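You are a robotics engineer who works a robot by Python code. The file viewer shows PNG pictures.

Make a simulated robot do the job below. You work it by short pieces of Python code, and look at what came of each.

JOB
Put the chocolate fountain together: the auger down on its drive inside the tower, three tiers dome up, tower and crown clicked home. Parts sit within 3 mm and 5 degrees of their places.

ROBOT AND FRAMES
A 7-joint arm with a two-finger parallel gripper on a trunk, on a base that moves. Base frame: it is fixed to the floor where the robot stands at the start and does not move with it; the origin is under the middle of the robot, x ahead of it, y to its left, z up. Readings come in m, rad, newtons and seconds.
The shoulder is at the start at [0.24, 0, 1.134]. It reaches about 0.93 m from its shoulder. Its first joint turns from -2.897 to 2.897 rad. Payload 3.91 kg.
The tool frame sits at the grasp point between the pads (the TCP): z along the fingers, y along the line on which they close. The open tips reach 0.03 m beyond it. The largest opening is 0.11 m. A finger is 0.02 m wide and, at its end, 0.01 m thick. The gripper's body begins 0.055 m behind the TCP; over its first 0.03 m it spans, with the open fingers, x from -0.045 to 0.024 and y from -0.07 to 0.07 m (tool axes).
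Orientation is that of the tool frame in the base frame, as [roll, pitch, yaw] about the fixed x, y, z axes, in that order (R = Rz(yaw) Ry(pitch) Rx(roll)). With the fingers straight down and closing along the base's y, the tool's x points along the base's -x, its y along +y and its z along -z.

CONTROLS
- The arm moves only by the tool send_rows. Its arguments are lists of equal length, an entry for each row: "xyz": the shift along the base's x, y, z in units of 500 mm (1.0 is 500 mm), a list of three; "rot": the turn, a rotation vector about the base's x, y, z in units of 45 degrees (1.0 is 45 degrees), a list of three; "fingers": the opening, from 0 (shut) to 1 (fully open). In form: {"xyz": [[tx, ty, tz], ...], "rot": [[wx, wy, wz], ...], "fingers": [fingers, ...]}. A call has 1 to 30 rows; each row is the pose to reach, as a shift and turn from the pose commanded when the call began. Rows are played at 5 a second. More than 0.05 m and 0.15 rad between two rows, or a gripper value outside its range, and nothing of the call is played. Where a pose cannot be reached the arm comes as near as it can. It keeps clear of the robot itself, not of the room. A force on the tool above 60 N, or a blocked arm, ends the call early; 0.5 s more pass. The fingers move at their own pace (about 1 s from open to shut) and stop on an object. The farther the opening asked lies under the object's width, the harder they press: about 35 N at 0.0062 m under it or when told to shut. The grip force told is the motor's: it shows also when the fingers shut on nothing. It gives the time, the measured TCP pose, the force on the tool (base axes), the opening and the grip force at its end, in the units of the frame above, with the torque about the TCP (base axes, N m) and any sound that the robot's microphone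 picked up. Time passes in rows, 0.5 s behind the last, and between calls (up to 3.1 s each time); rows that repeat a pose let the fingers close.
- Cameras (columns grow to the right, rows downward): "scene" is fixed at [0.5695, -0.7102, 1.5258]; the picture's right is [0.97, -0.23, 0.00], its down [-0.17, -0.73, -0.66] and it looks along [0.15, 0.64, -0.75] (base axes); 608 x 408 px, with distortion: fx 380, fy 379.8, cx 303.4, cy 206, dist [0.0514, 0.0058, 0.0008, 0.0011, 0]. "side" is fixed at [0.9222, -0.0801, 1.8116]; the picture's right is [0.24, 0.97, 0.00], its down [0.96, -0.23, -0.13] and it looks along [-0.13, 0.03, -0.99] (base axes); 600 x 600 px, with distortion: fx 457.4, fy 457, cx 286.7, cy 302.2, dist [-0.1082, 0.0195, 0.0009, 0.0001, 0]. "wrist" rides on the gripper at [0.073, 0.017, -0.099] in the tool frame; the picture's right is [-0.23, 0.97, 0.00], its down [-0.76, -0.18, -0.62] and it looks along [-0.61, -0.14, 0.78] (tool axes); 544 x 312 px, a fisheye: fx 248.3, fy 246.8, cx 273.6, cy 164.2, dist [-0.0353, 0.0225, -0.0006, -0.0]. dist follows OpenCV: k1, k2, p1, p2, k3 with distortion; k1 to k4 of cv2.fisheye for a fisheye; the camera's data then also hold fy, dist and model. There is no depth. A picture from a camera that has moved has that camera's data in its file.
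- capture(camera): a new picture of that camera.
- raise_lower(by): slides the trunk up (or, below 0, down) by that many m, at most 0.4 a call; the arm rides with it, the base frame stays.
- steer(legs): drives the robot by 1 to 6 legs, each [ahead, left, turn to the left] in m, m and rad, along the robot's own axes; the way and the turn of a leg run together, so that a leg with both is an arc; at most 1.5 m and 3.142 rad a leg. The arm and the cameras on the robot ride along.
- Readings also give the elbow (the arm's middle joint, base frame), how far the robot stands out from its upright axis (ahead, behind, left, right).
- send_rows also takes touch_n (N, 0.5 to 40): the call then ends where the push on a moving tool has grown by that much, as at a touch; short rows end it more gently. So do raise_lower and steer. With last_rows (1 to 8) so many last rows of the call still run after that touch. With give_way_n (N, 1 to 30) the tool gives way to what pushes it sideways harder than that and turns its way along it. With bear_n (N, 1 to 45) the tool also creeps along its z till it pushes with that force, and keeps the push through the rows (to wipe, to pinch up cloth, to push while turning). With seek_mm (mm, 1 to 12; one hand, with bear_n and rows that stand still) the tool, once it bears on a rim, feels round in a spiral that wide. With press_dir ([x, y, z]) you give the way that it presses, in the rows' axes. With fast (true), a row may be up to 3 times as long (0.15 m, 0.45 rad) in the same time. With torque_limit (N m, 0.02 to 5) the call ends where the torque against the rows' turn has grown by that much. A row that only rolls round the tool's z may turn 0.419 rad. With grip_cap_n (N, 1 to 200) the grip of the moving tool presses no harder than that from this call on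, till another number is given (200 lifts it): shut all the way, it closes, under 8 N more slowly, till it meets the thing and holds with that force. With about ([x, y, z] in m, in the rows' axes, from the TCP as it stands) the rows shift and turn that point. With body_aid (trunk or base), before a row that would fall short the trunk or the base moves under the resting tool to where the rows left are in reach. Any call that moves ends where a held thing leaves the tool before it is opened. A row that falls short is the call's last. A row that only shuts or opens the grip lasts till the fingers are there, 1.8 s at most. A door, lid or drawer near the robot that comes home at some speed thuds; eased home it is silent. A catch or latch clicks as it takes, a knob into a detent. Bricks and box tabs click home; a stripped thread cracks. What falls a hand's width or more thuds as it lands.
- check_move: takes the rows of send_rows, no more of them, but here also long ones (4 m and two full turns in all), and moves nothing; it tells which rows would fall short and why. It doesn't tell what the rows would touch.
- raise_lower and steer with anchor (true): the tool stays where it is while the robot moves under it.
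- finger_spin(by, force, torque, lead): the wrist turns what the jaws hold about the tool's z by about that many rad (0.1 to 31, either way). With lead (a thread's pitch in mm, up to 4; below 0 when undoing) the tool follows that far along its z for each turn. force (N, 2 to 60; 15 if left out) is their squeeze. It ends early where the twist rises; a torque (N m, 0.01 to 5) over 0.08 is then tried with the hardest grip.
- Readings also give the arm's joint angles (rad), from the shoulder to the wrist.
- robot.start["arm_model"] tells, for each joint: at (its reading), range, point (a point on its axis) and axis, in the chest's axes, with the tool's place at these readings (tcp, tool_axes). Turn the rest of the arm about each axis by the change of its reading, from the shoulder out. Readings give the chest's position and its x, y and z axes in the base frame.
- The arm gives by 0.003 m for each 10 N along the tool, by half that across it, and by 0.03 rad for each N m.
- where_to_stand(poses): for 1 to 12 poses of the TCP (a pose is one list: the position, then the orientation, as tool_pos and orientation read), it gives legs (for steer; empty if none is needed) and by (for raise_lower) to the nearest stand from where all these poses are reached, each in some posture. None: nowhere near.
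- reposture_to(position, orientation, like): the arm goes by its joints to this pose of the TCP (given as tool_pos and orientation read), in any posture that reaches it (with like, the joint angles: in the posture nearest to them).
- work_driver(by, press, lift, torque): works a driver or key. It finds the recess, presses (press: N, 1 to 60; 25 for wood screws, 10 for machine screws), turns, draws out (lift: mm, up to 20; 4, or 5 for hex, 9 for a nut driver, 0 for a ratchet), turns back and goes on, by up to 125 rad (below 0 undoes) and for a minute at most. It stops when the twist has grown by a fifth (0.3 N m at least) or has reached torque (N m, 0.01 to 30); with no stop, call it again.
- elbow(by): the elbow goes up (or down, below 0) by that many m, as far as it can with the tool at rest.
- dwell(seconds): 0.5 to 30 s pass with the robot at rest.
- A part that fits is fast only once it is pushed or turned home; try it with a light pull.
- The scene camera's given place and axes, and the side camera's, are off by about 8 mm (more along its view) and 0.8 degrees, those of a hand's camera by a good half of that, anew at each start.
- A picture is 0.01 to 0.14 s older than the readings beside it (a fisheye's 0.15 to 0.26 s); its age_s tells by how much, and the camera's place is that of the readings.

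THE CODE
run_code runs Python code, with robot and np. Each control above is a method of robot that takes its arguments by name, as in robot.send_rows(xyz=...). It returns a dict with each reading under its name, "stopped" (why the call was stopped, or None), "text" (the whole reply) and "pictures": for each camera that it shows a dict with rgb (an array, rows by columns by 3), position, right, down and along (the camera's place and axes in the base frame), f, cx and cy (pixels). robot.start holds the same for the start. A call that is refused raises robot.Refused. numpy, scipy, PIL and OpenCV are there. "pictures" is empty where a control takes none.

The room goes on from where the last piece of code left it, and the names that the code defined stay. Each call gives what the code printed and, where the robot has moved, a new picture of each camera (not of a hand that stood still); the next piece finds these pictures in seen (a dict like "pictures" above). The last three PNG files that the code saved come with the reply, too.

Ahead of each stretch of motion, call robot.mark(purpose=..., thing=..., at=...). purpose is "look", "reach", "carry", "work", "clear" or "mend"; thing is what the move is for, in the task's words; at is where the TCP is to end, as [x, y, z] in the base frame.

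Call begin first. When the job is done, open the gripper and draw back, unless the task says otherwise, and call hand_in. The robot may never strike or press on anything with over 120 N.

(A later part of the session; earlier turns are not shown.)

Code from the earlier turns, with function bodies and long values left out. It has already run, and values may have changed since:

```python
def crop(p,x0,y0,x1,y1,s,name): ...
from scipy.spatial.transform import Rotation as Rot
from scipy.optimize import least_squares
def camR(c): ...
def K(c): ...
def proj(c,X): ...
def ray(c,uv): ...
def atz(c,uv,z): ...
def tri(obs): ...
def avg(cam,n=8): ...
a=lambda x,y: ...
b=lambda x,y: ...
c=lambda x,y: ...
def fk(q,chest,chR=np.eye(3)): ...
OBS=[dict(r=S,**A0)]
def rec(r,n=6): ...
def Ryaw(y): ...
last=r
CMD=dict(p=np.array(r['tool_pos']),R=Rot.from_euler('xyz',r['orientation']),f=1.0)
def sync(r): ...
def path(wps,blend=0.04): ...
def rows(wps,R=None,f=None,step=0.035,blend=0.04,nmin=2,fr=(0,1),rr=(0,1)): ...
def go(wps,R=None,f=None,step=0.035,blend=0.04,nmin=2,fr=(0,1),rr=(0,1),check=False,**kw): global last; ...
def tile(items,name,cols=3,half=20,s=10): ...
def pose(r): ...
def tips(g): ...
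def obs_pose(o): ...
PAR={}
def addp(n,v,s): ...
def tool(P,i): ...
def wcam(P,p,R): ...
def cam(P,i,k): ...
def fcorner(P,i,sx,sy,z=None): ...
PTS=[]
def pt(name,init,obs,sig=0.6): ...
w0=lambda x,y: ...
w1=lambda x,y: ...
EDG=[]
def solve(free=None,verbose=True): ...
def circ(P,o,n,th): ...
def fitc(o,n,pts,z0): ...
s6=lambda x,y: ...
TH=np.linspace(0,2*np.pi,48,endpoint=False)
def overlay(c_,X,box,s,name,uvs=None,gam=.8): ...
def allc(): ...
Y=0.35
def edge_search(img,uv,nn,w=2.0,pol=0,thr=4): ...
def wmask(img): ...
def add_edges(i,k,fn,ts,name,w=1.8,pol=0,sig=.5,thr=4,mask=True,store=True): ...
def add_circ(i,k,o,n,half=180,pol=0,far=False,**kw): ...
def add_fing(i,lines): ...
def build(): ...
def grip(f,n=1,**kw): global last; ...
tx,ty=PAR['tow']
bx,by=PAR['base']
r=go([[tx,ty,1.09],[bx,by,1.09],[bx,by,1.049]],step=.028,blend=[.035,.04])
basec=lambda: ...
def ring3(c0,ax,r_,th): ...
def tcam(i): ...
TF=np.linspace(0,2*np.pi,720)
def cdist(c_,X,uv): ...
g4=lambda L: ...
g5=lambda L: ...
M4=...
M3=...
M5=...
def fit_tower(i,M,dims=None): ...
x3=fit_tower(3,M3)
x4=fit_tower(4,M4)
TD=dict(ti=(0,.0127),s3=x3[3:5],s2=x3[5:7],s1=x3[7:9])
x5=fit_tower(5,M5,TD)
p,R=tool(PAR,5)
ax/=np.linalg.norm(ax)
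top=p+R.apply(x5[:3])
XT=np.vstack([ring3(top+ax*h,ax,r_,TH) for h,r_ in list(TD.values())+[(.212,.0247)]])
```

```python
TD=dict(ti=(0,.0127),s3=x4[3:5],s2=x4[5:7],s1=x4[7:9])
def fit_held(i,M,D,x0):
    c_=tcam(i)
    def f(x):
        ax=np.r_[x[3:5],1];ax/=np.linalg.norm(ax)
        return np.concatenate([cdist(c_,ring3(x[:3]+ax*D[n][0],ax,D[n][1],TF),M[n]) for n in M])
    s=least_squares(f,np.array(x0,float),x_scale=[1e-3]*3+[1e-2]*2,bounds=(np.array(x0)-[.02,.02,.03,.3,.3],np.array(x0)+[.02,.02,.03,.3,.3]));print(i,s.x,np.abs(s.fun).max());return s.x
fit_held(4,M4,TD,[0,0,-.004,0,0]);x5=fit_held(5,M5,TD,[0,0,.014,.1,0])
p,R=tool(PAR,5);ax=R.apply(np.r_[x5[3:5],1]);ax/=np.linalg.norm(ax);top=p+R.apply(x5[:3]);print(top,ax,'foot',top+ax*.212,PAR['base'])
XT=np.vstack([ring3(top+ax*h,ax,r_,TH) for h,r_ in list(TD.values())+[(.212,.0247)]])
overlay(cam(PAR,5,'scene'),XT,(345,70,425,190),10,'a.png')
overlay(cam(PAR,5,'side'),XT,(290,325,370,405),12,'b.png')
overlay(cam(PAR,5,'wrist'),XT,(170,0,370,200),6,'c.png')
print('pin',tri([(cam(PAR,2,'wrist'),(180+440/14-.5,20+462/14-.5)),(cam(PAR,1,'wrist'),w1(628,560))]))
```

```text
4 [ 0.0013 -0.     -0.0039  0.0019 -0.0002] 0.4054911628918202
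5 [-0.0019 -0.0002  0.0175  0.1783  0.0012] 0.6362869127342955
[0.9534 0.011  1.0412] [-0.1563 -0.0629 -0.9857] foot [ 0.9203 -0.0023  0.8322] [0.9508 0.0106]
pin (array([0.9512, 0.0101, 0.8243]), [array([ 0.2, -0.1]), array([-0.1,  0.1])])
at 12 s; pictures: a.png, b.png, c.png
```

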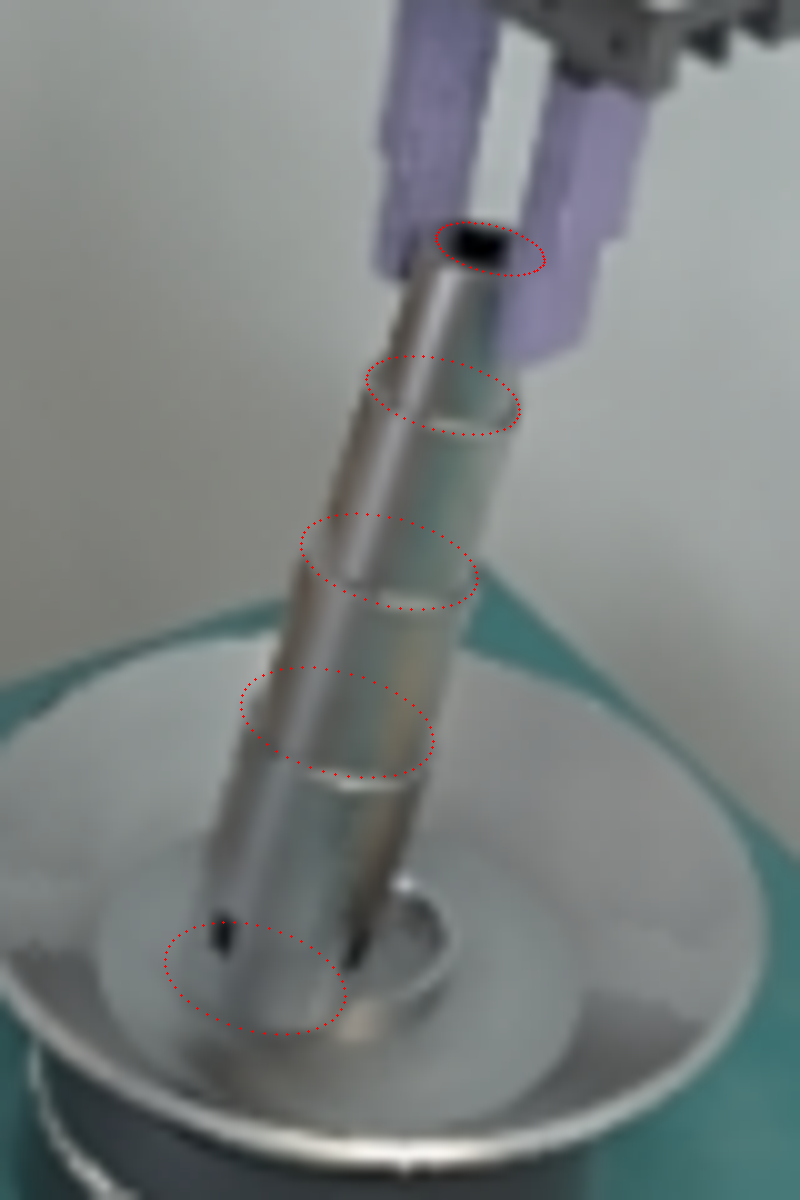

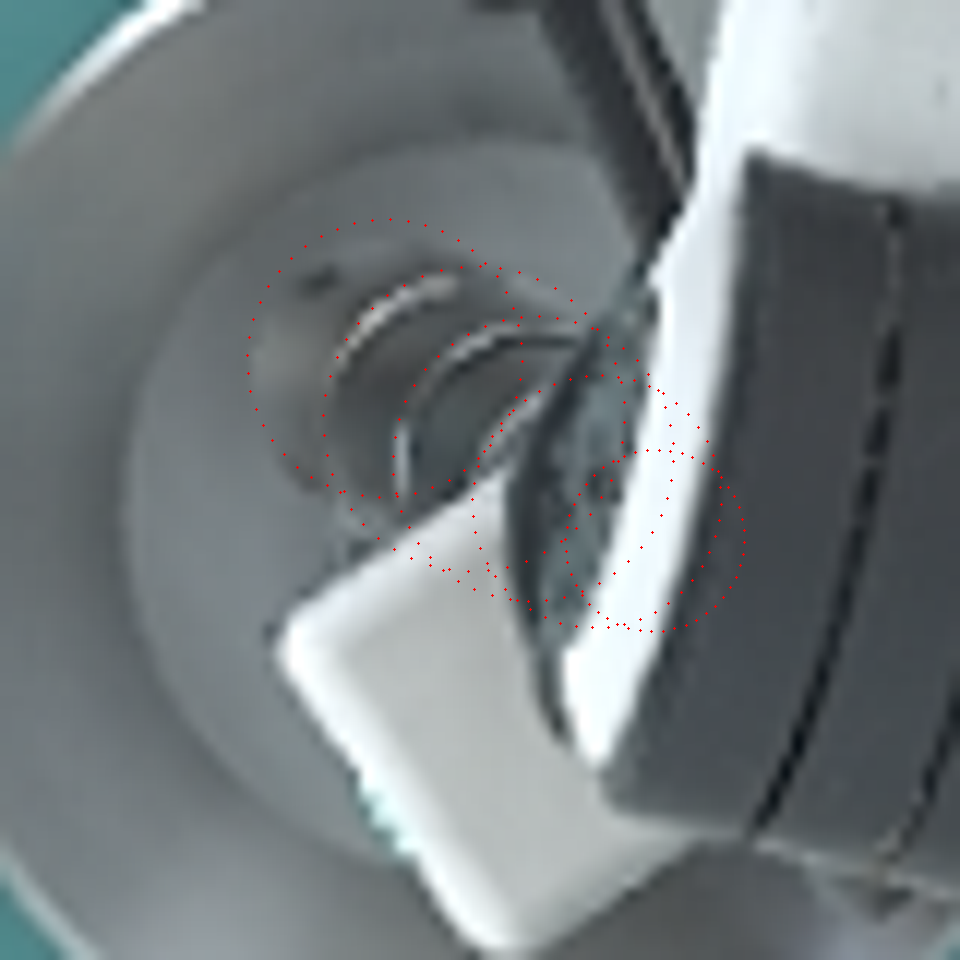

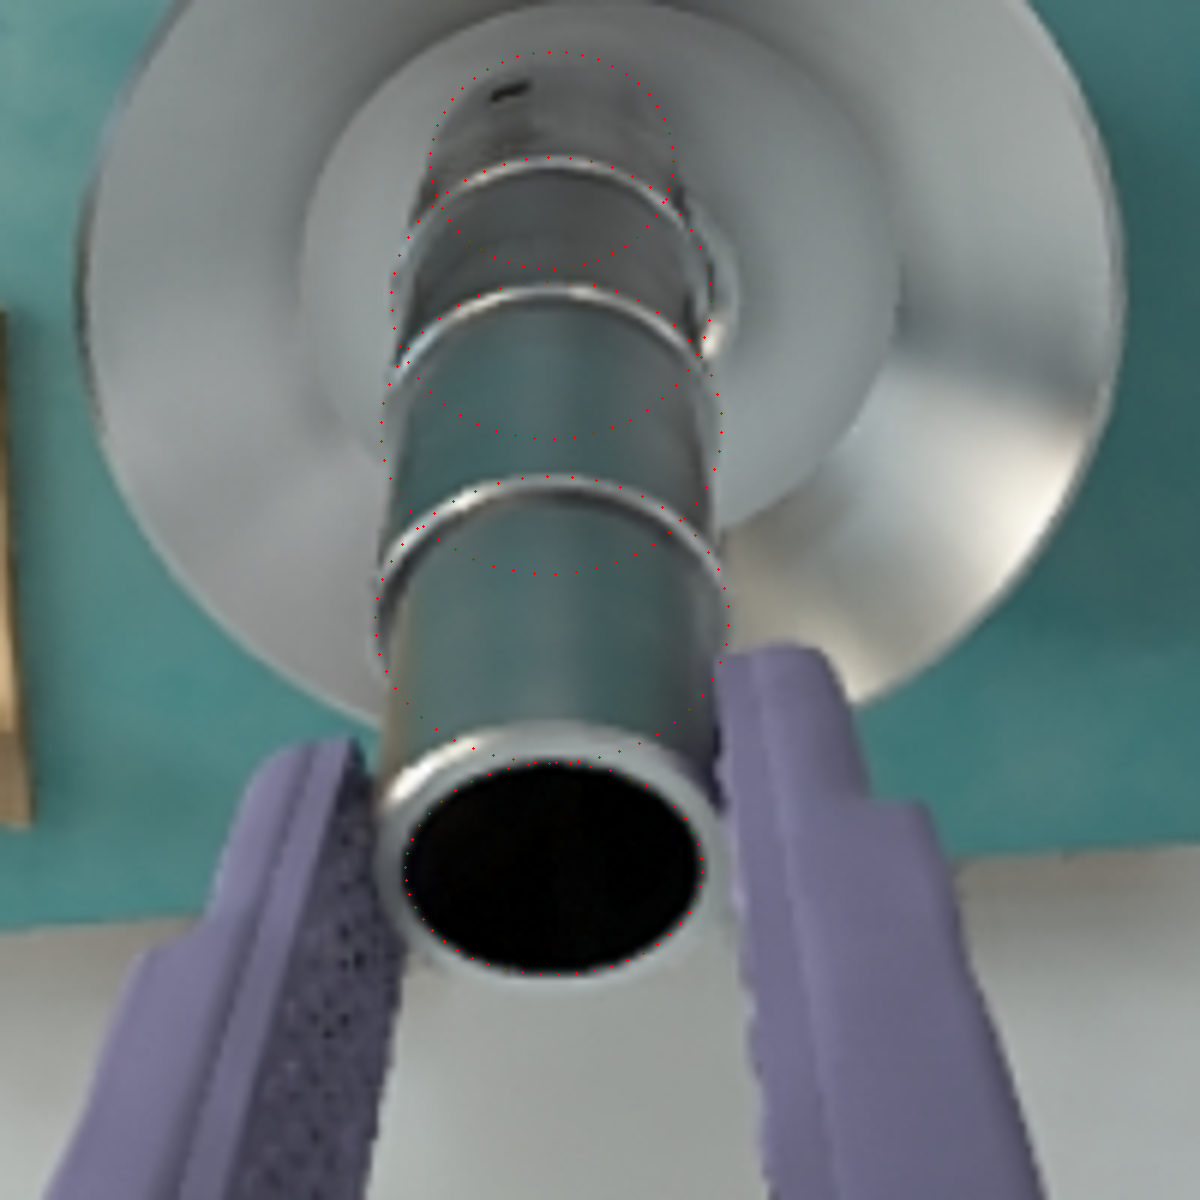

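```python
r=robot.dwell(seconds=0.5);print(r['text']);d=rec(r)
def track_held(i,D,x0,arcs,ws=(3,2,1.5)):
    c_=tcam(i);x=np.array(x0,float)
    for w in ws:
        ax=np.r_[x[3:5],1];ax/=np.linalg.norm(ax);M={}
        for n,(hf,pol) in arcs.items():
            th=np.radians(np.linspace(-hf,hf,25));X=ring3(x[:3]+ax*D[n][0],ax,D[n][1],th);uv=proj(c_,X)
            tg=proj(c_,ring3(x[:3]+ax*D[n][0],ax,D[n][1],th+1e-3))-uv;tg/=np.linalg.norm(tg,axis=1)[:,None];nn=np.c_[-tg[:,1],tg[:,0]]
            out=proj(c_,ring3(x[:3]+ax*D[n][0],ax,D[n][1]*1.01,th))-uv;nn*=np.sign((nn*out).sum(1))[:,None]
            q,ok=edge_search(c_['rgb'],uv,nn,w,pol,3)
            if ok.sum()>2:M[n]=q[ok]
        def f(x):
            ax=np.r_[x[3:5],1];ax/=np.linalg.norm(ax)
            return np.concatenate([cdist(c_,ring3(x[:3]+ax*D[n][0],ax,D[n][1],TF),M[n]) for n in M])
        s=least_squares(f,x,x_scale=[1e-3]*3+[1e-2]*2,loss='soft_l1',f_scale=.4,bounds=(x-[.02,.02,.03,.3,.3],x+[.02,.02,.03,.3,.3]));x=s.x
    print('held',x,'rms %.2f'%s.fun.std(),len(s.fun));return x
TA=dict(ti=(180,1),s3=(60,-1),s2=(60,-1),s1=(50,-1))
x5=track_held(5,TD,x5,TA);x6=track_held(6,TD,x5,TA)
```

```text
time: 12.0
tool_pos: [0.9516, 0.0104, 1.0581]
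orientation: [-3.136, 0.007, -2.788]
contact_force: [1.4, 1.8, 16.5]
mean force: [0.7, 1.48, 16.45]
torque: [-0.02, 0.01, -0.03]
finger_gap: 0.0312
grasp_force: 35.3
joint angles: [-1.251, 1.742, 1.395, 1.695, 1.377, 1.714, 2.309]
elbow: [0.6207, 0.141, 1.2015]
trunk travel left (down, up): [-0.649, 0.034]
robot x, y, heading: [0.235, -0.1779, -0.011]
stands out: [0.764, 0.34, 0.392, 0.34]
chest position: [0.3744, -0.1799, 1.1344]
chest axes: [[1.0, -0.0044, 0.0012], [0.0044, 1.0, 0.0002], [-0.0012, -0.0002, 1.0]]
obs 6
held [-0.0011 -0.0001  0.0162  0.1716  0.0003] rms 0.34 94
held [-0.0012  0.      0.0152  0.1698 -0.0031] rms 0.34 96
at 12 s; pictures: scene, wrist, side
```

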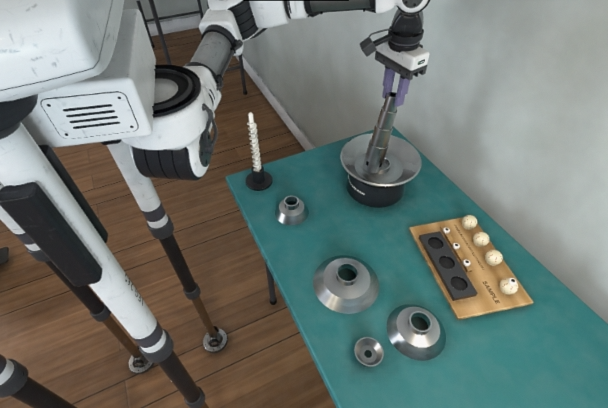

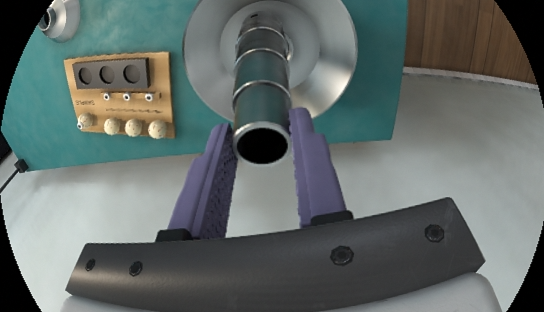

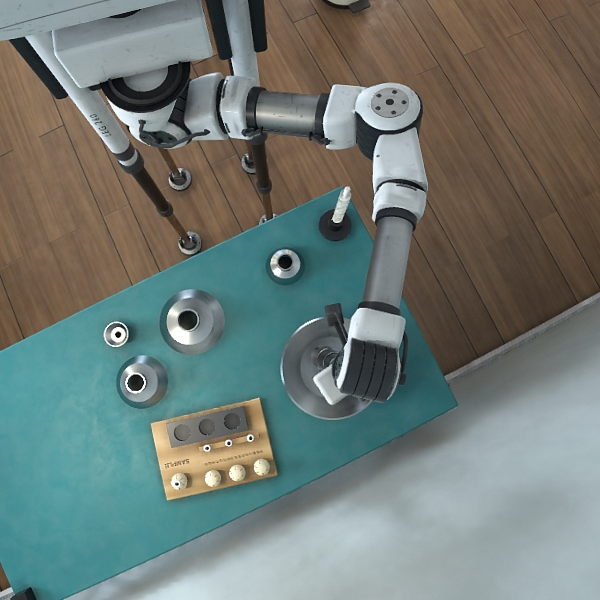

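```python
Rn=Ryaw(Y)*Rot.from_rotvec([0,-0.168,0])
print(Rn.apply([.17,0,1]))
ptop=np.array([bx,by,1.048]);pn=ptop-Rn.apply([-.0012,0,.0155])+[0,0,.0025];print(pn)
robot.mark(purpose='mend',thing='tower',at=pn.tolist())
def send(Ps,Rs,fs=None,**kw):
    global last
    n=len(Ps);fs=[CMD['f']]*n if fs is None else list(fs)
    r=robot.send_rows(xyz=[((np.array(p)-CMD['p'])/.5).tolist() for p in Ps],rot=[((R*CMD['R'].inv()).as_rotvec()/(np.pi/4)).tolist() for R in Rs],fingers=fs,**kw);last=r
    CMD.update(p=np.array(Ps[-1],float),R=Rs[-1],f=fs[-1])
    if r['stopped']: sync(r)
    print('stopped:',r['stopped']);print('\n'.join(l for l in r['text'].split('\n') if not l.startswith(('chest','stands','robot x','trunk','joints allow'))));return r
p0=CMD['p'].copy();Ps=[];Rs=[]
for uz,ur in[(.4,0),(.8,.04),(1,.25),(1,.55),(1,.85),(1,1)]:
    Ps.append(p0+(pn-p0)*[ur,ur,uz]);Rs.append(Ryaw(Y)*Rot.from_rotvec([0,-0.168*ur,0]))
r=send(Ps,Rs);d=rec(r);i=len(OBS)-1
p,R=tool(PAR,i)
def towpts(p,R,x):
    ax=R.apply(np.r_[x[3:5],1]);ax/=np.linalg.norm(ax);top=p+R.apply(x[:3]);print('top',top,'axis',ax,'foot',top+ax*.212,'base',PAR['base'])
    return np.vstack([ring3(top+ax*h,ax,r_,TH) for h,r_ in list(TD.values())+[(.212,.0247)]])
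XT=towpts(p,R,x6)
overlay(cam(PAR,i,'scene'),XT,(345,70,425,190),10,'a.png')
overlay(cam(PAR,i,'wrist'),XT,(170,0,370,200),6,'c.png',proj(cam(PAR,i,'wrist'),basec()))
```

```text
[-0.0004 -0.0001 -1.0143]
[0.9473 0.0093 1.0656]
stopped: None
time: 13.7
tool_pos: [0.9475, 0.0098, 1.0655]
orientation: [-3.138, 0.164, -2.792]
contact_force: [-0.8, 0.2, -1.3]
torque: [0.03, -0.02, 0.03]
finger_gap: 0.0312
grasp_force: 35.2
joint angles: [-1.325, 1.747, 1.36, 1.829, 1.468, 1.62, 2.26]
elbow: [0.5922, 0.1551, 1.2024]
obs 7
top [0.9513 0.0113 1.0511] axis [-0.0014 -0.0079 -1.    ] foot [0.951  0.0097 0.8391] base [0.9508 0.0106]
at 14 s; pictures: scene, wrist, side, a.png, c.png
```

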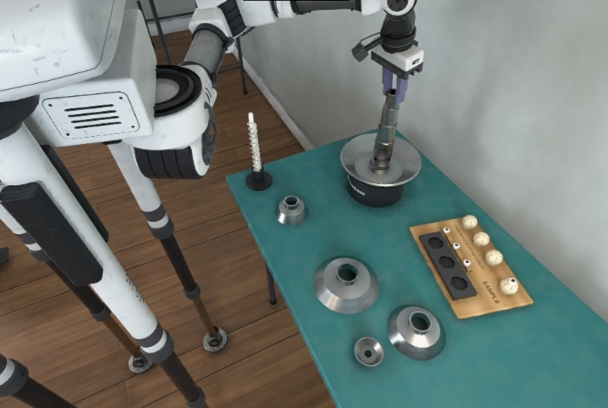

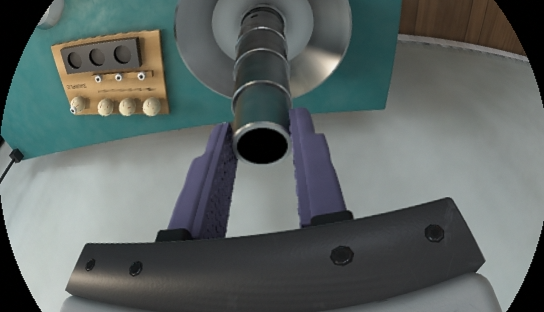

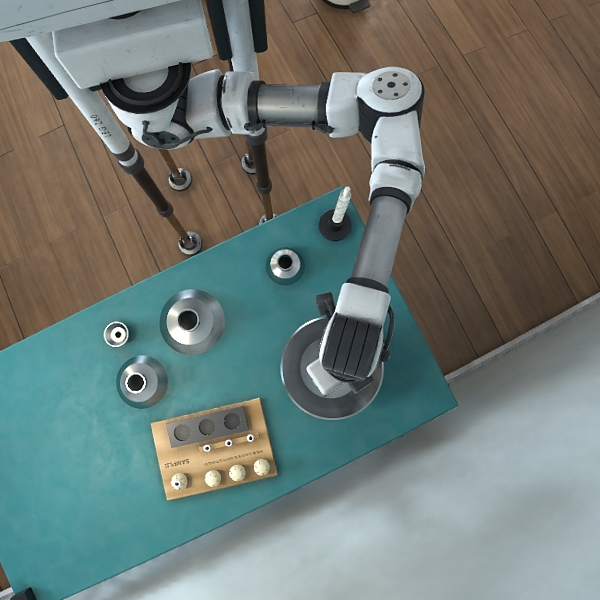

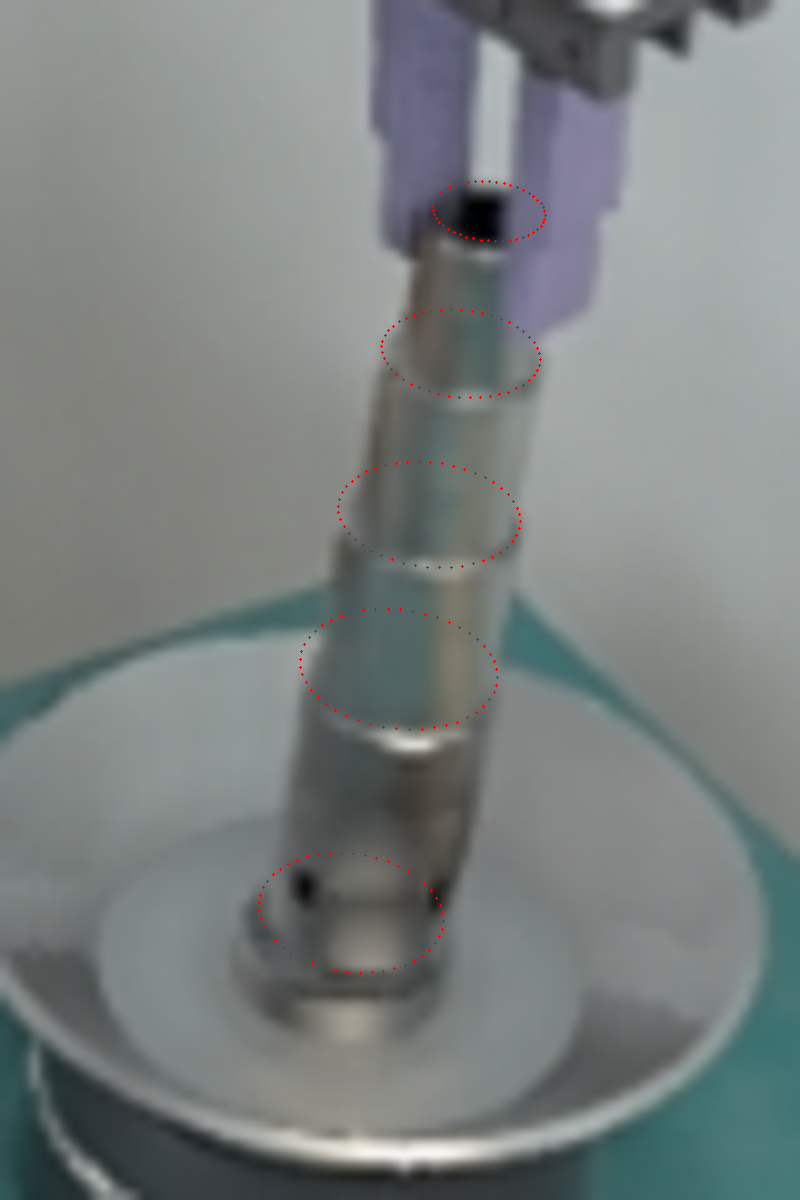

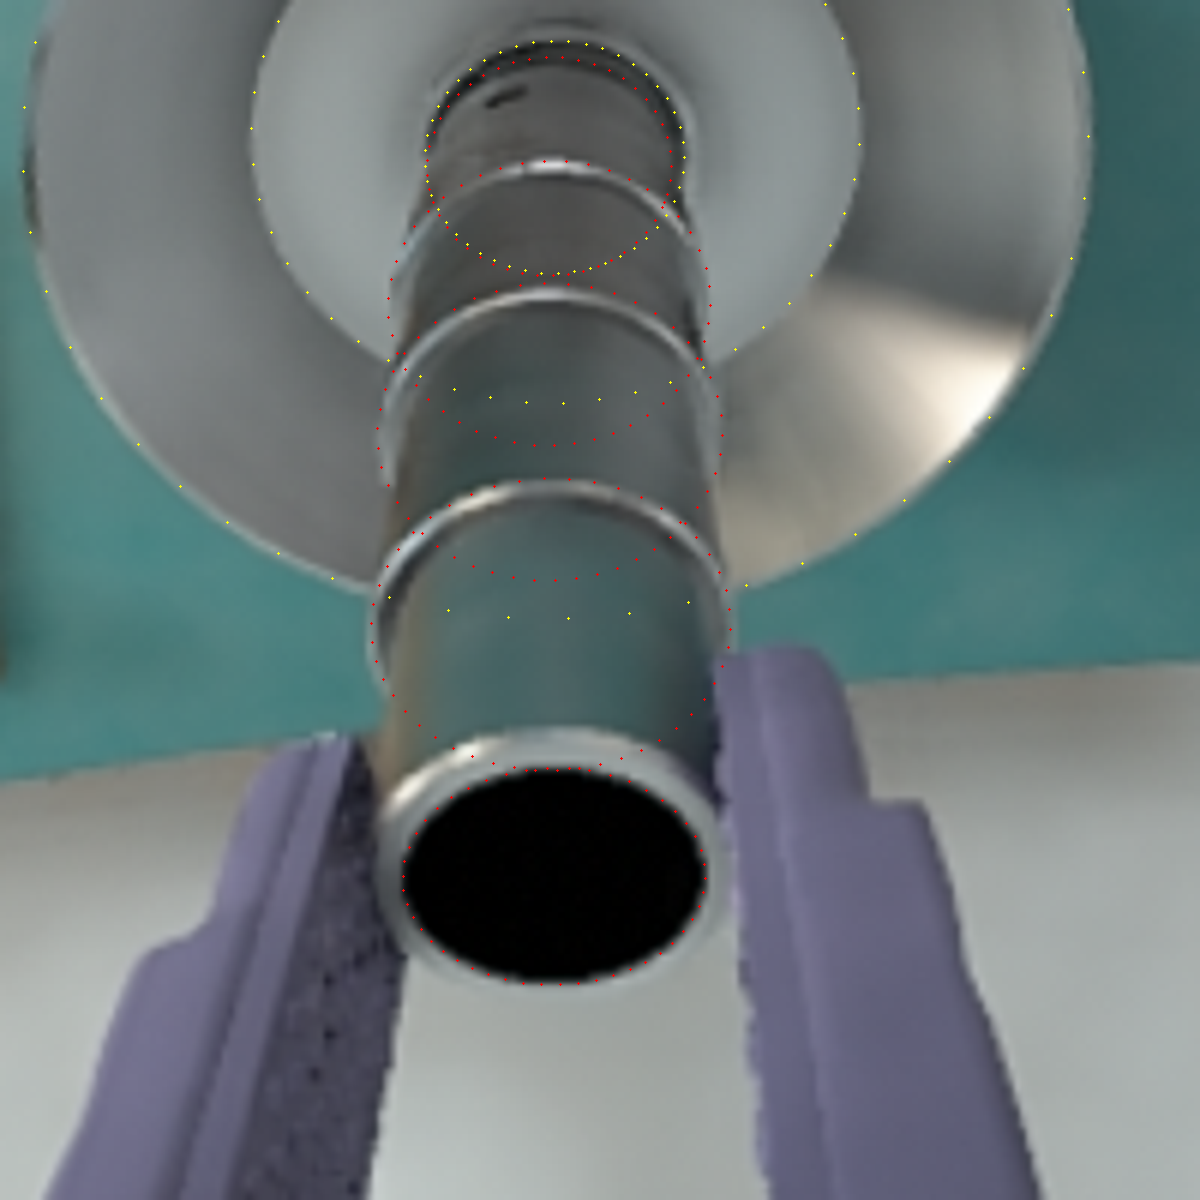

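```python
def loc(i,extra=()):
    global PTS,EDG
    sP,sE=PTS,EDG;PTS=[];EDG=[]
    for w in(2.5,1.5):
        EDG=[];add_circ(i,'wrist','base','floor',w=w);add_circ(i,'wrist','base','rim',w=w,sig=.8)
        for o,n in extra: add_circ(i,'wrist',o,n,w=w)
        rs=solve([f't{i}'],False)
    PTS,EDG=sP,sE;print('pose corr',PAR[f't{i}'],[len(x) for x in rs]);return tool(PAR,i)
p,R=loc(7);x7=track_held(7,TD,x6,TA);XT=towpts(p,R,x7)
```

```text
pose corr [-0.0001 -0.0001 -0.0008  0.      0.0001 -0.    ] [33, 32]
held [-0.0012  0.      0.0152  0.1675 -0.002 ] rms 0.35 98
top [0.9513 0.0112 1.0502] axis [ 0.0002 -0.0062 -1.    ] foot [0.9513 0.0099 0.8382] base [0.9508 0.0106]
at 14 s; pictures: none, as the robot has not moved
```

```python
p0=CMD['p'].copy();pn=p0+[-.0005,.0003,-.025]
robot.mark(purpose='carry',thing='tower',at=(p0+[0,0,-.021]).tolist())
r=send([p0+(pn-p0)*[1,1,u] for u in np.linspace(0,1,8)[1:]],[CMD['R']]*7,touch_n=6)
d=rec(r);i=len(OBS)-1
p,R=loc(i);x8=track_held(i,TD,x7,TA);XT=towpts(p,R,x8)
overlay(cam(PAR,i,'scene'),XT,(345,70,425,190),10,'a.png')
overlay(cam(PAR,i,'wrist'),None,(170,0,370,200),6,'c.png')
```

```text
stopped: stopped in row 5: the force on the tool changed by as much as was asked; the commanded pose now lies on the row's line, as far along as the tool got
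time: 15.2
tool_pos: [0.9481, 0.0096, 1.0572]
orientation: [3.14, 0.169, -2.795]
contact_force: [0.5, -0.5, 1.1]
torque: [0.02, 0.01, 0.0]
finger_gap: 0.0312
grasp_force: 35.2
joint angles: [-1.326, 1.742, 1.374, 1.843, 1.485, 1.607, 2.253]
elbow: [0.5925, 0.1563, 1.202]
stopped in row 5: the force on the tool changed by as much as was asked; the commanded pose now lies on the row's line, as far along as the tool got
obs 8
pose corr [-0.0001  0.0001 -0.0009  0.0003  0.0002  0.    ] [33, 34]
held [-0.0012  0.      0.0152  0.1674 -0.0022] rms 0.38 98
top [0.9512 0.0107 1.0423] axis [ 0.0036  0.0011 -1.    ] foot [0.952  0.011  0.8303] base [0.9508 0.0106]
at 15 s; pictures: scene, wrist, side, a.png, c.png
```

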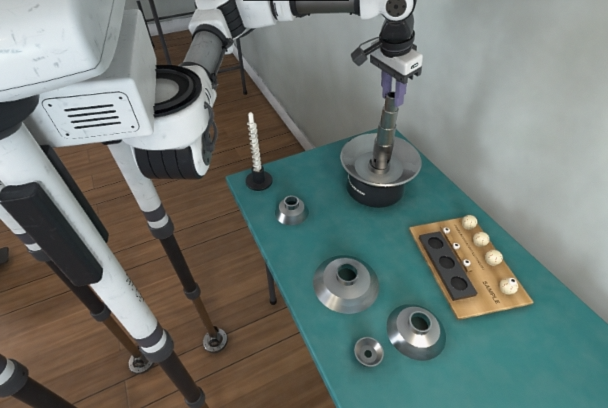

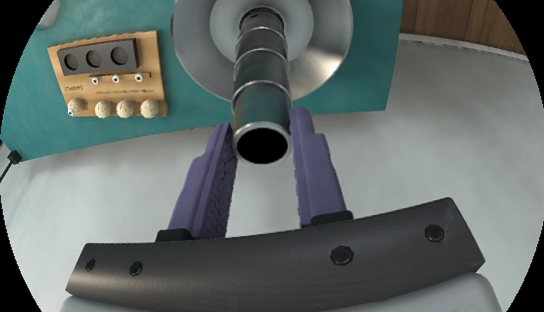

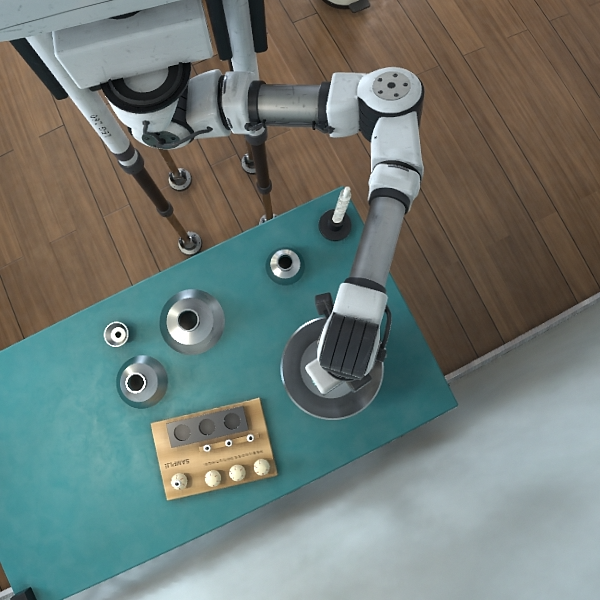

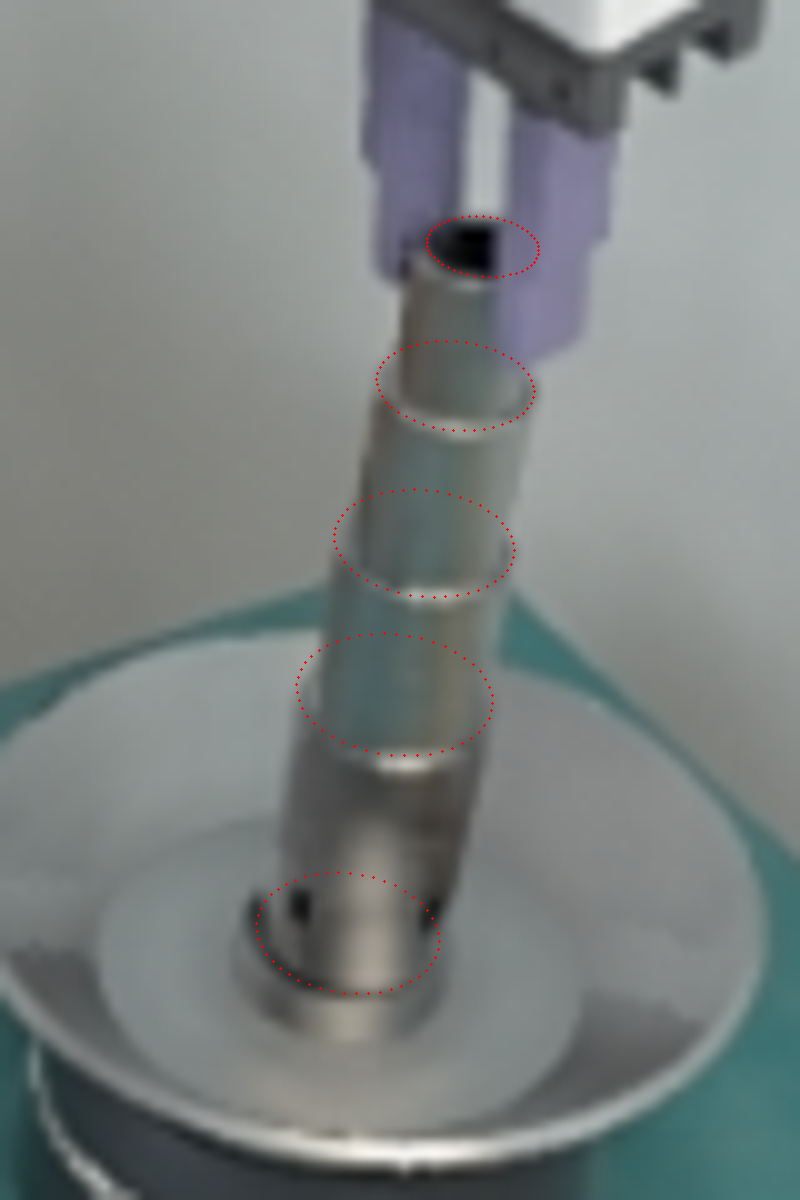

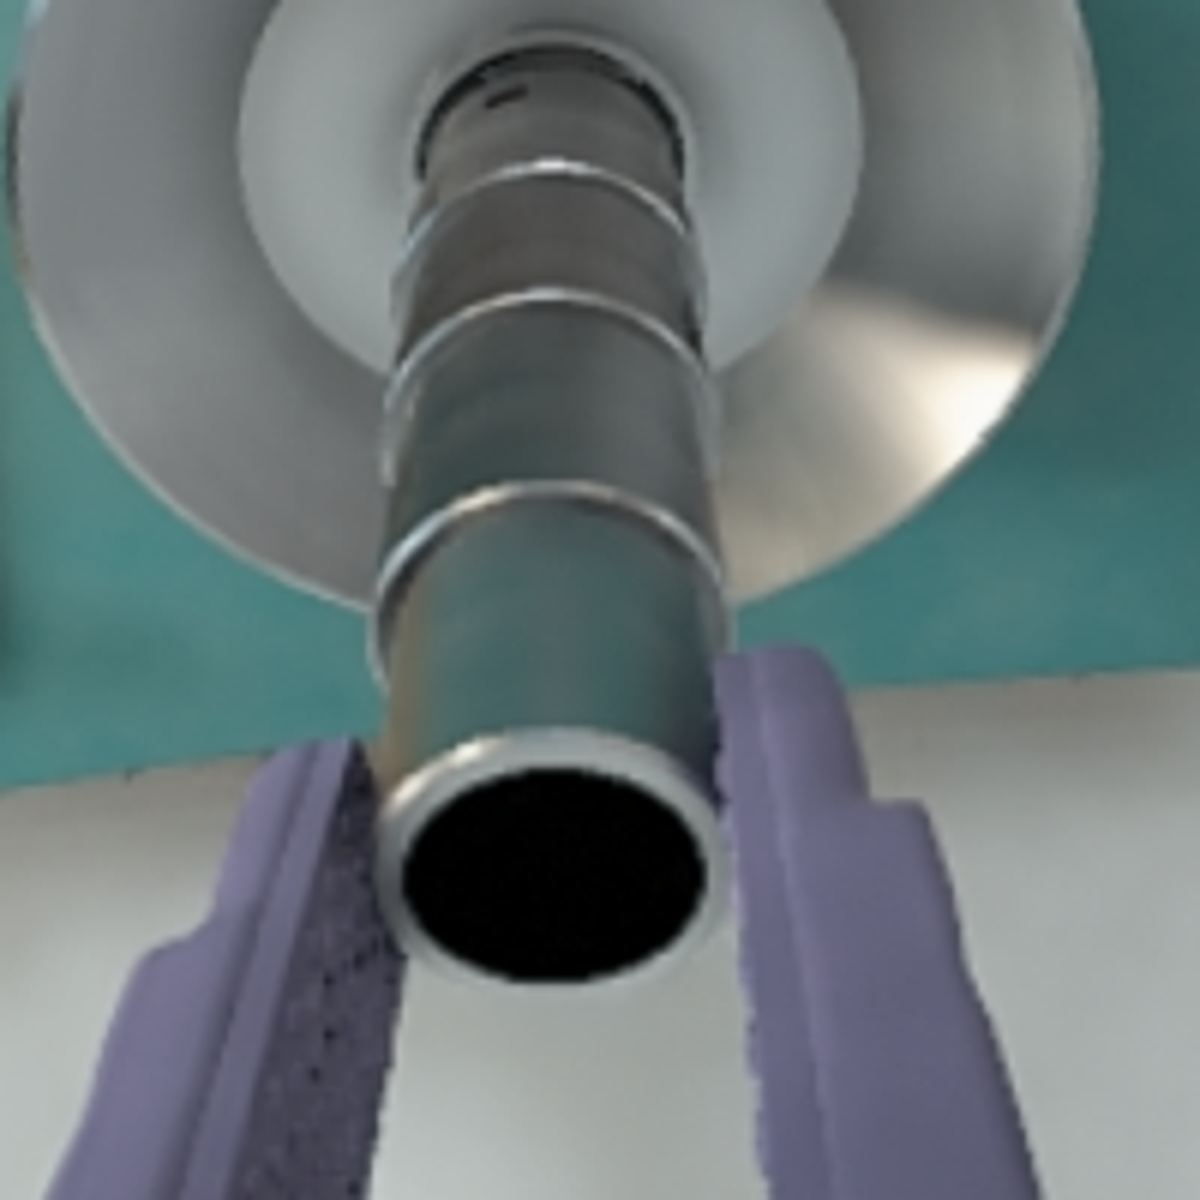

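```python
TD['ft']=(.212,.0249);TA2=dict(ti=(180,1),ft=(65,-1))
for i in(7,8):
    p,R=tool(PAR,i);x=track_held(i,TD,x7+[0,0,0,-.008,0],TA2,ws=(1.5,1.2));XT=towpts(p,R,x)
    overlay(cam(PAR,i,'wrist'),XT[-48:],(232,0,292,40),20,f'{"ab"[i-7]}.png',proj(cam(PAR,i,'wrist'),basec()))
x8=x
```

```text
held [-0.0012  0.      0.0153  0.1595 -0.0051] rms 0.18 49
top [0.9513 0.0112 1.0501] axis [ 0.0087 -0.0063 -0.9999] foot [0.9532 0.0099 0.8381] base [0.9508 0.0106]
held [-0.0013  0.      0.0153  0.1587 -0.0064] rms 0.24 50
top [0.9513 0.0108 1.0422] axis [ 0.013   0.0001 -0.9999] foot [0.9541 0.0108 0.8302] base [0.9508 0.0106]
at 15 s; pictures: a.png, b.png
```

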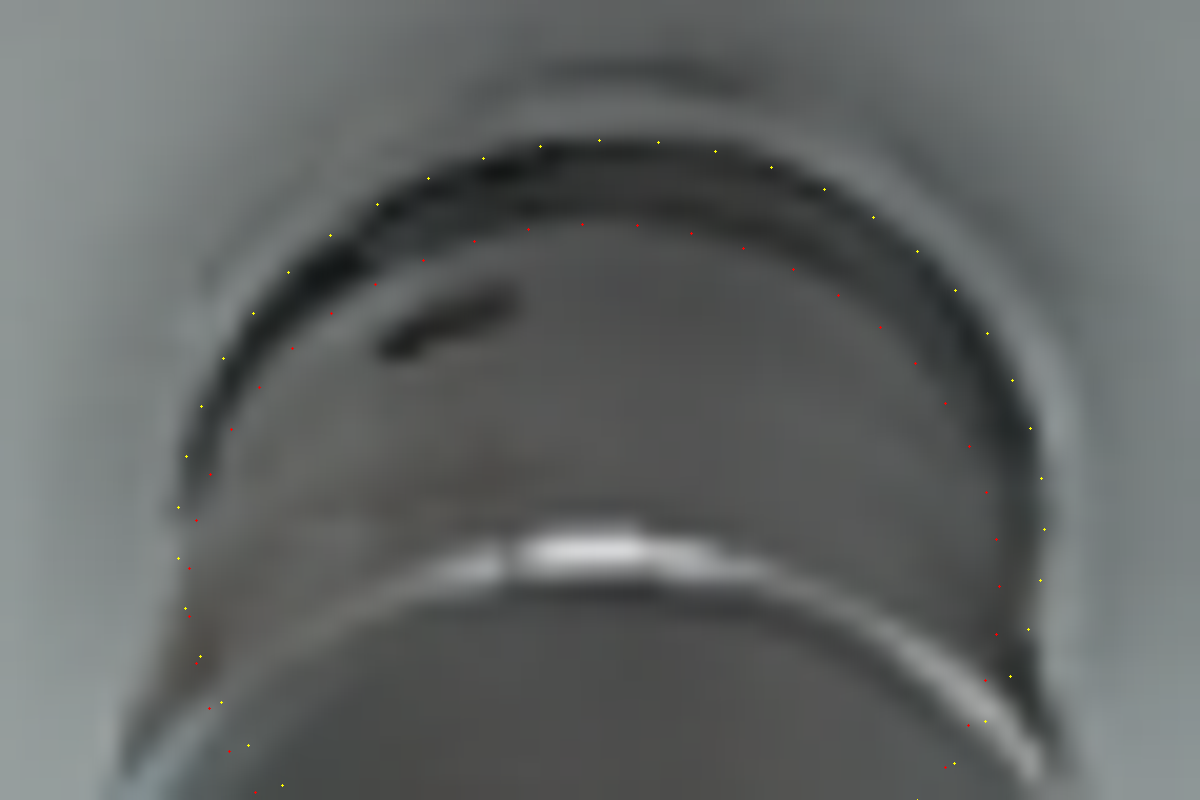

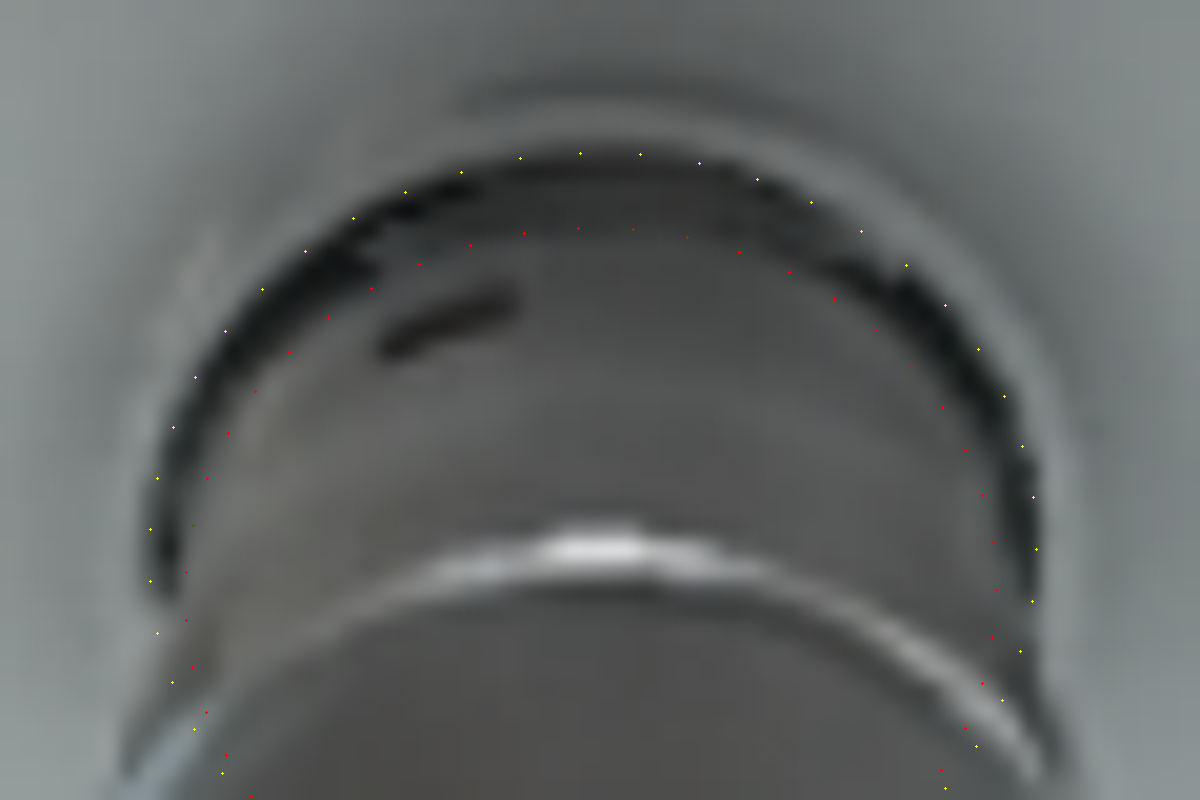

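```python
p0=CMD['p'].copy();R0=CMD['R'];R1=Rot.from_rotvec([0,.0115,0])*R0
robot.mark(purpose='mend',thing='tower',at=(p0+[0,0,-.014]).tolist())
Ps=[p0+[0,0,.002],p0+[-.0005,0,.002]]+[p0+[-.0005,0,z] for z in(0,-.004,-.008,-.012,-.016,-.019)]
r=send(Ps,[Rot.from_rotvec([0,.004,0])*R0]+[R1]*7,touch_n=6)
d=rec(r);i=len(OBS)-1
p,R=loc(i);x=track_held(i,TD,x7,TA);XT=towpts(p,R,x8)
overlay(cam(PAR,i,'scene'),XT,(345,70,425,190),10,'a.png')
overlay(cam(PAR,i,'wrist'),XT[-48:],(232,0,292,40),20,'b.png',proj(cam(PAR,i,'wrist'),basec()))
```

```text
stopped: stopped in row 8: the force on the tool changed by as much as was asked; the commanded pose now lies on the row's line, as far along as the tool got
time: 17.4
tool_pos: [0.9479, 0.0101, 1.0442]
orientation: [3.139, 0.157, -2.795]
contact_force: [-1.1, -0.6, -2.2]
torque: [0.03, -0.03, -0.06]
finger_gap: 0.0312
grasp_force: 35.6
joint angles: [-1.326, 1.726, 1.395, 1.847, 1.496, 1.597, 2.253]
elbow: [0.595, 0.1544, 1.1952]
heard: snap
stopped in row 8: the force on the tool changed by as much as was asked; the commanded pose now lies on the row's line, as far along as the tool got
obs 9
pose corr [-0.0001 -0.0003 -0.0009  0.      0.0001 -0.    ] [34, 36]
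held [-0.0011 -0.      0.0151  0.167   0.0006] rms 0.40 93
top [0.9509 0.0106 1.0285] axis [ 0.0014 -0.0037 -1.    ] foot [0.9512 0.0098 0.8165] base [0.9508 0.0106]
at 17 s; pictures: scene, wrist, side, a.png, b.png
```

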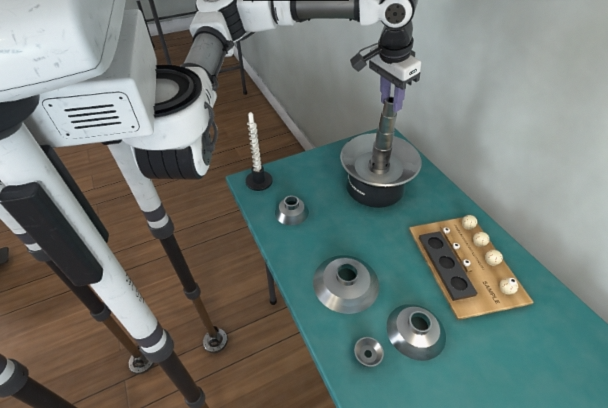

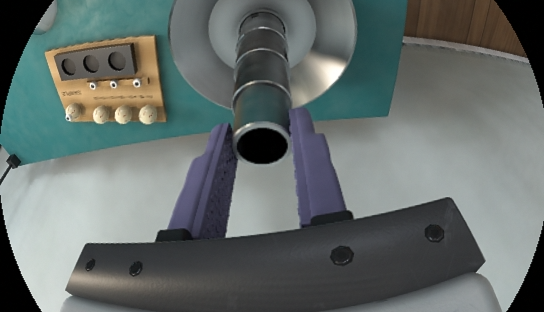

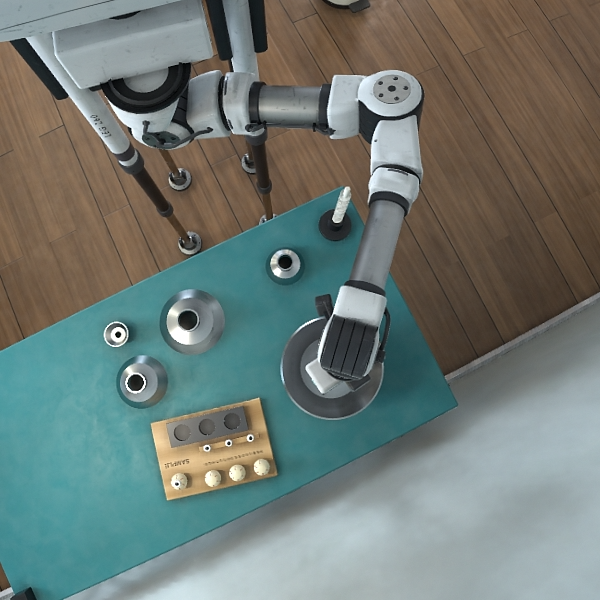

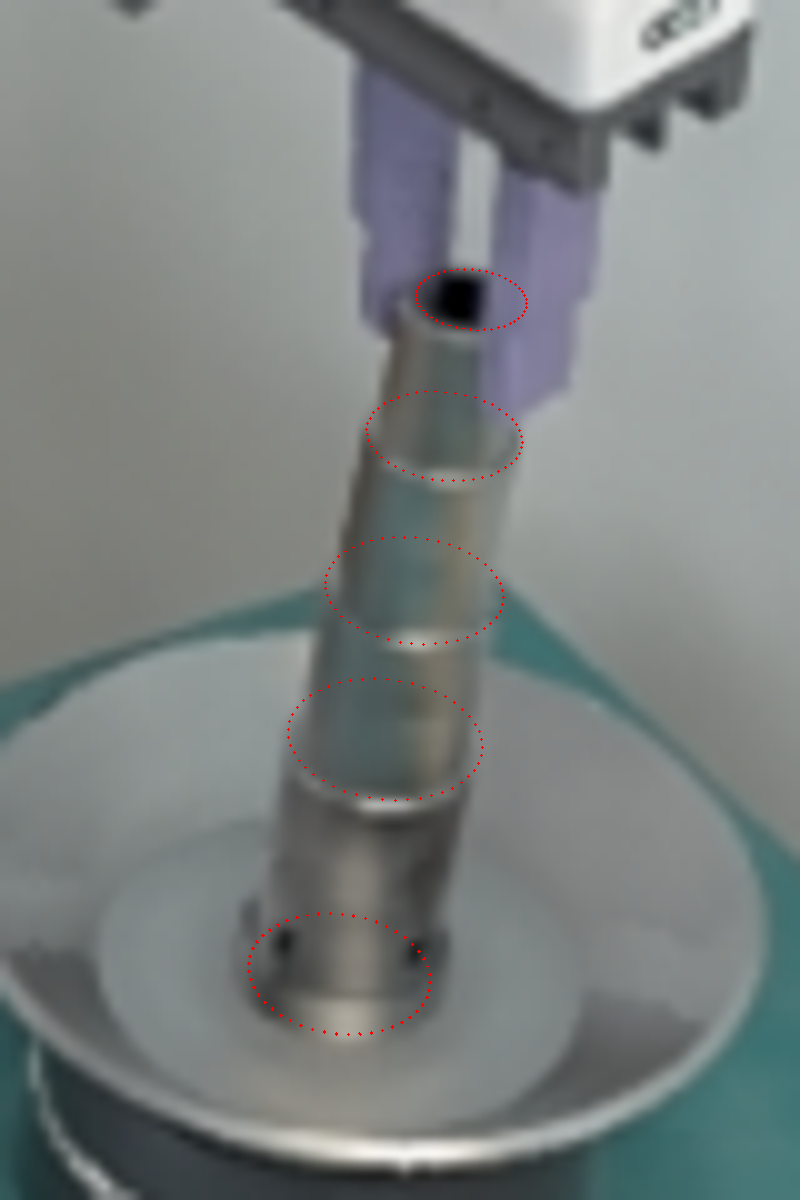

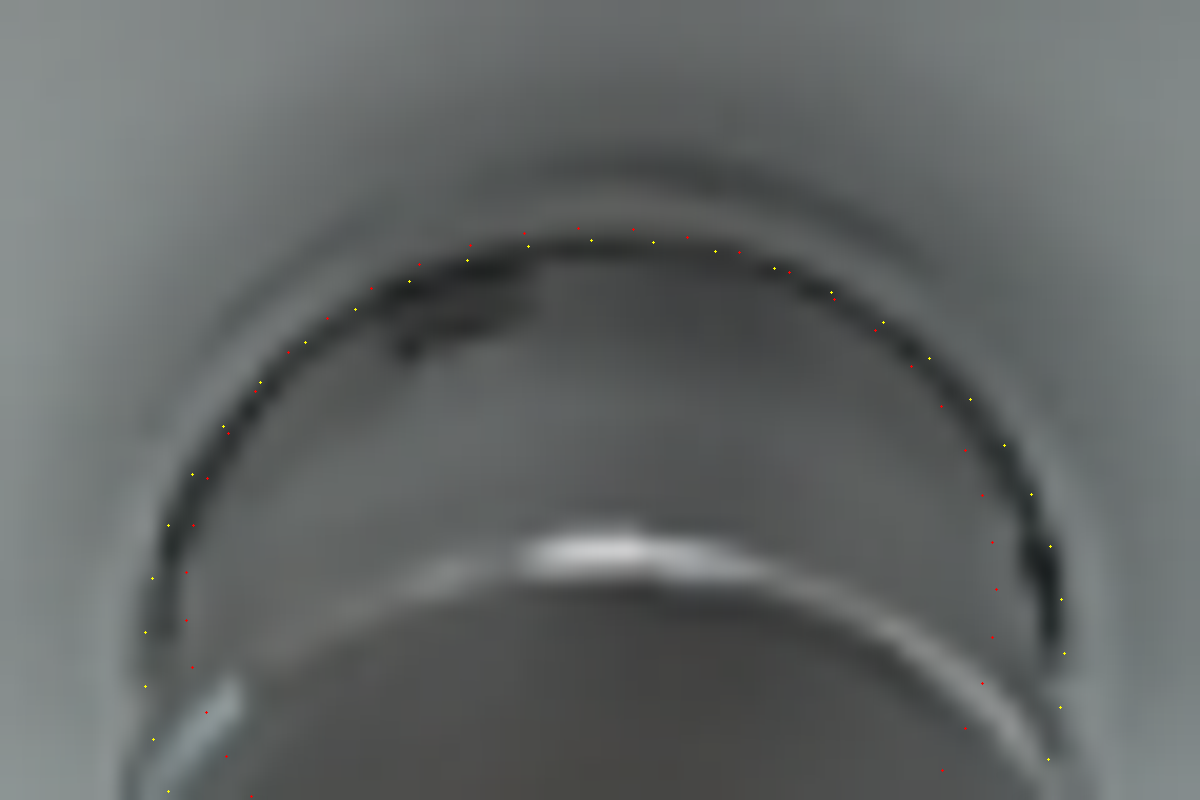

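```python
p0=CMD['p'].copy();R0=CMD['R']
robot.mark(purpose='work',thing='tower',at=(p0+[0,0,.002]).tolist())
r=send([p0+[0,0,.0012],p0+[0,0,.0024],p0+[0,0,.0024]],[R0]*3)
d=rec(r);i=len(OBS)-1
p,R=loc(i);x=track_held(i,TD,x7,TA);XT=towpts(p,R,np.r_[x[:3],x8[3:]])
```

```text
stopped: None
time: 18.1
tool_pos: [0.948, 0.0102, 1.0442]
orientation: [3.139, 0.155, -2.795]
contact_force: [-2.3, -1.1, -7.6]
torque: [0.04, -0.05, -0.02]
finger_gap: 0.0312
grasp_force: 34.8
joint angles: [-1.326, 1.726, 1.395, 1.847, 1.494, 1.599, 2.255]
elbow: [0.5983, 0.158, 1.197]
obs 10
pose corr [-0.     -0.0003 -0.0009  0.      0.0001 -0.    ] [35, 35]
held [-0.0011 -0.      0.0151  0.1659  0.0004] rms 0.41 95
top [0.9509 0.0105 1.0288] axis [-0.0001 -0.0044 -1.    ] foot [0.9509 0.0096 0.8168] base [0.9508 0.0106]
at 18 s; pictures: scene, wrist, side
```

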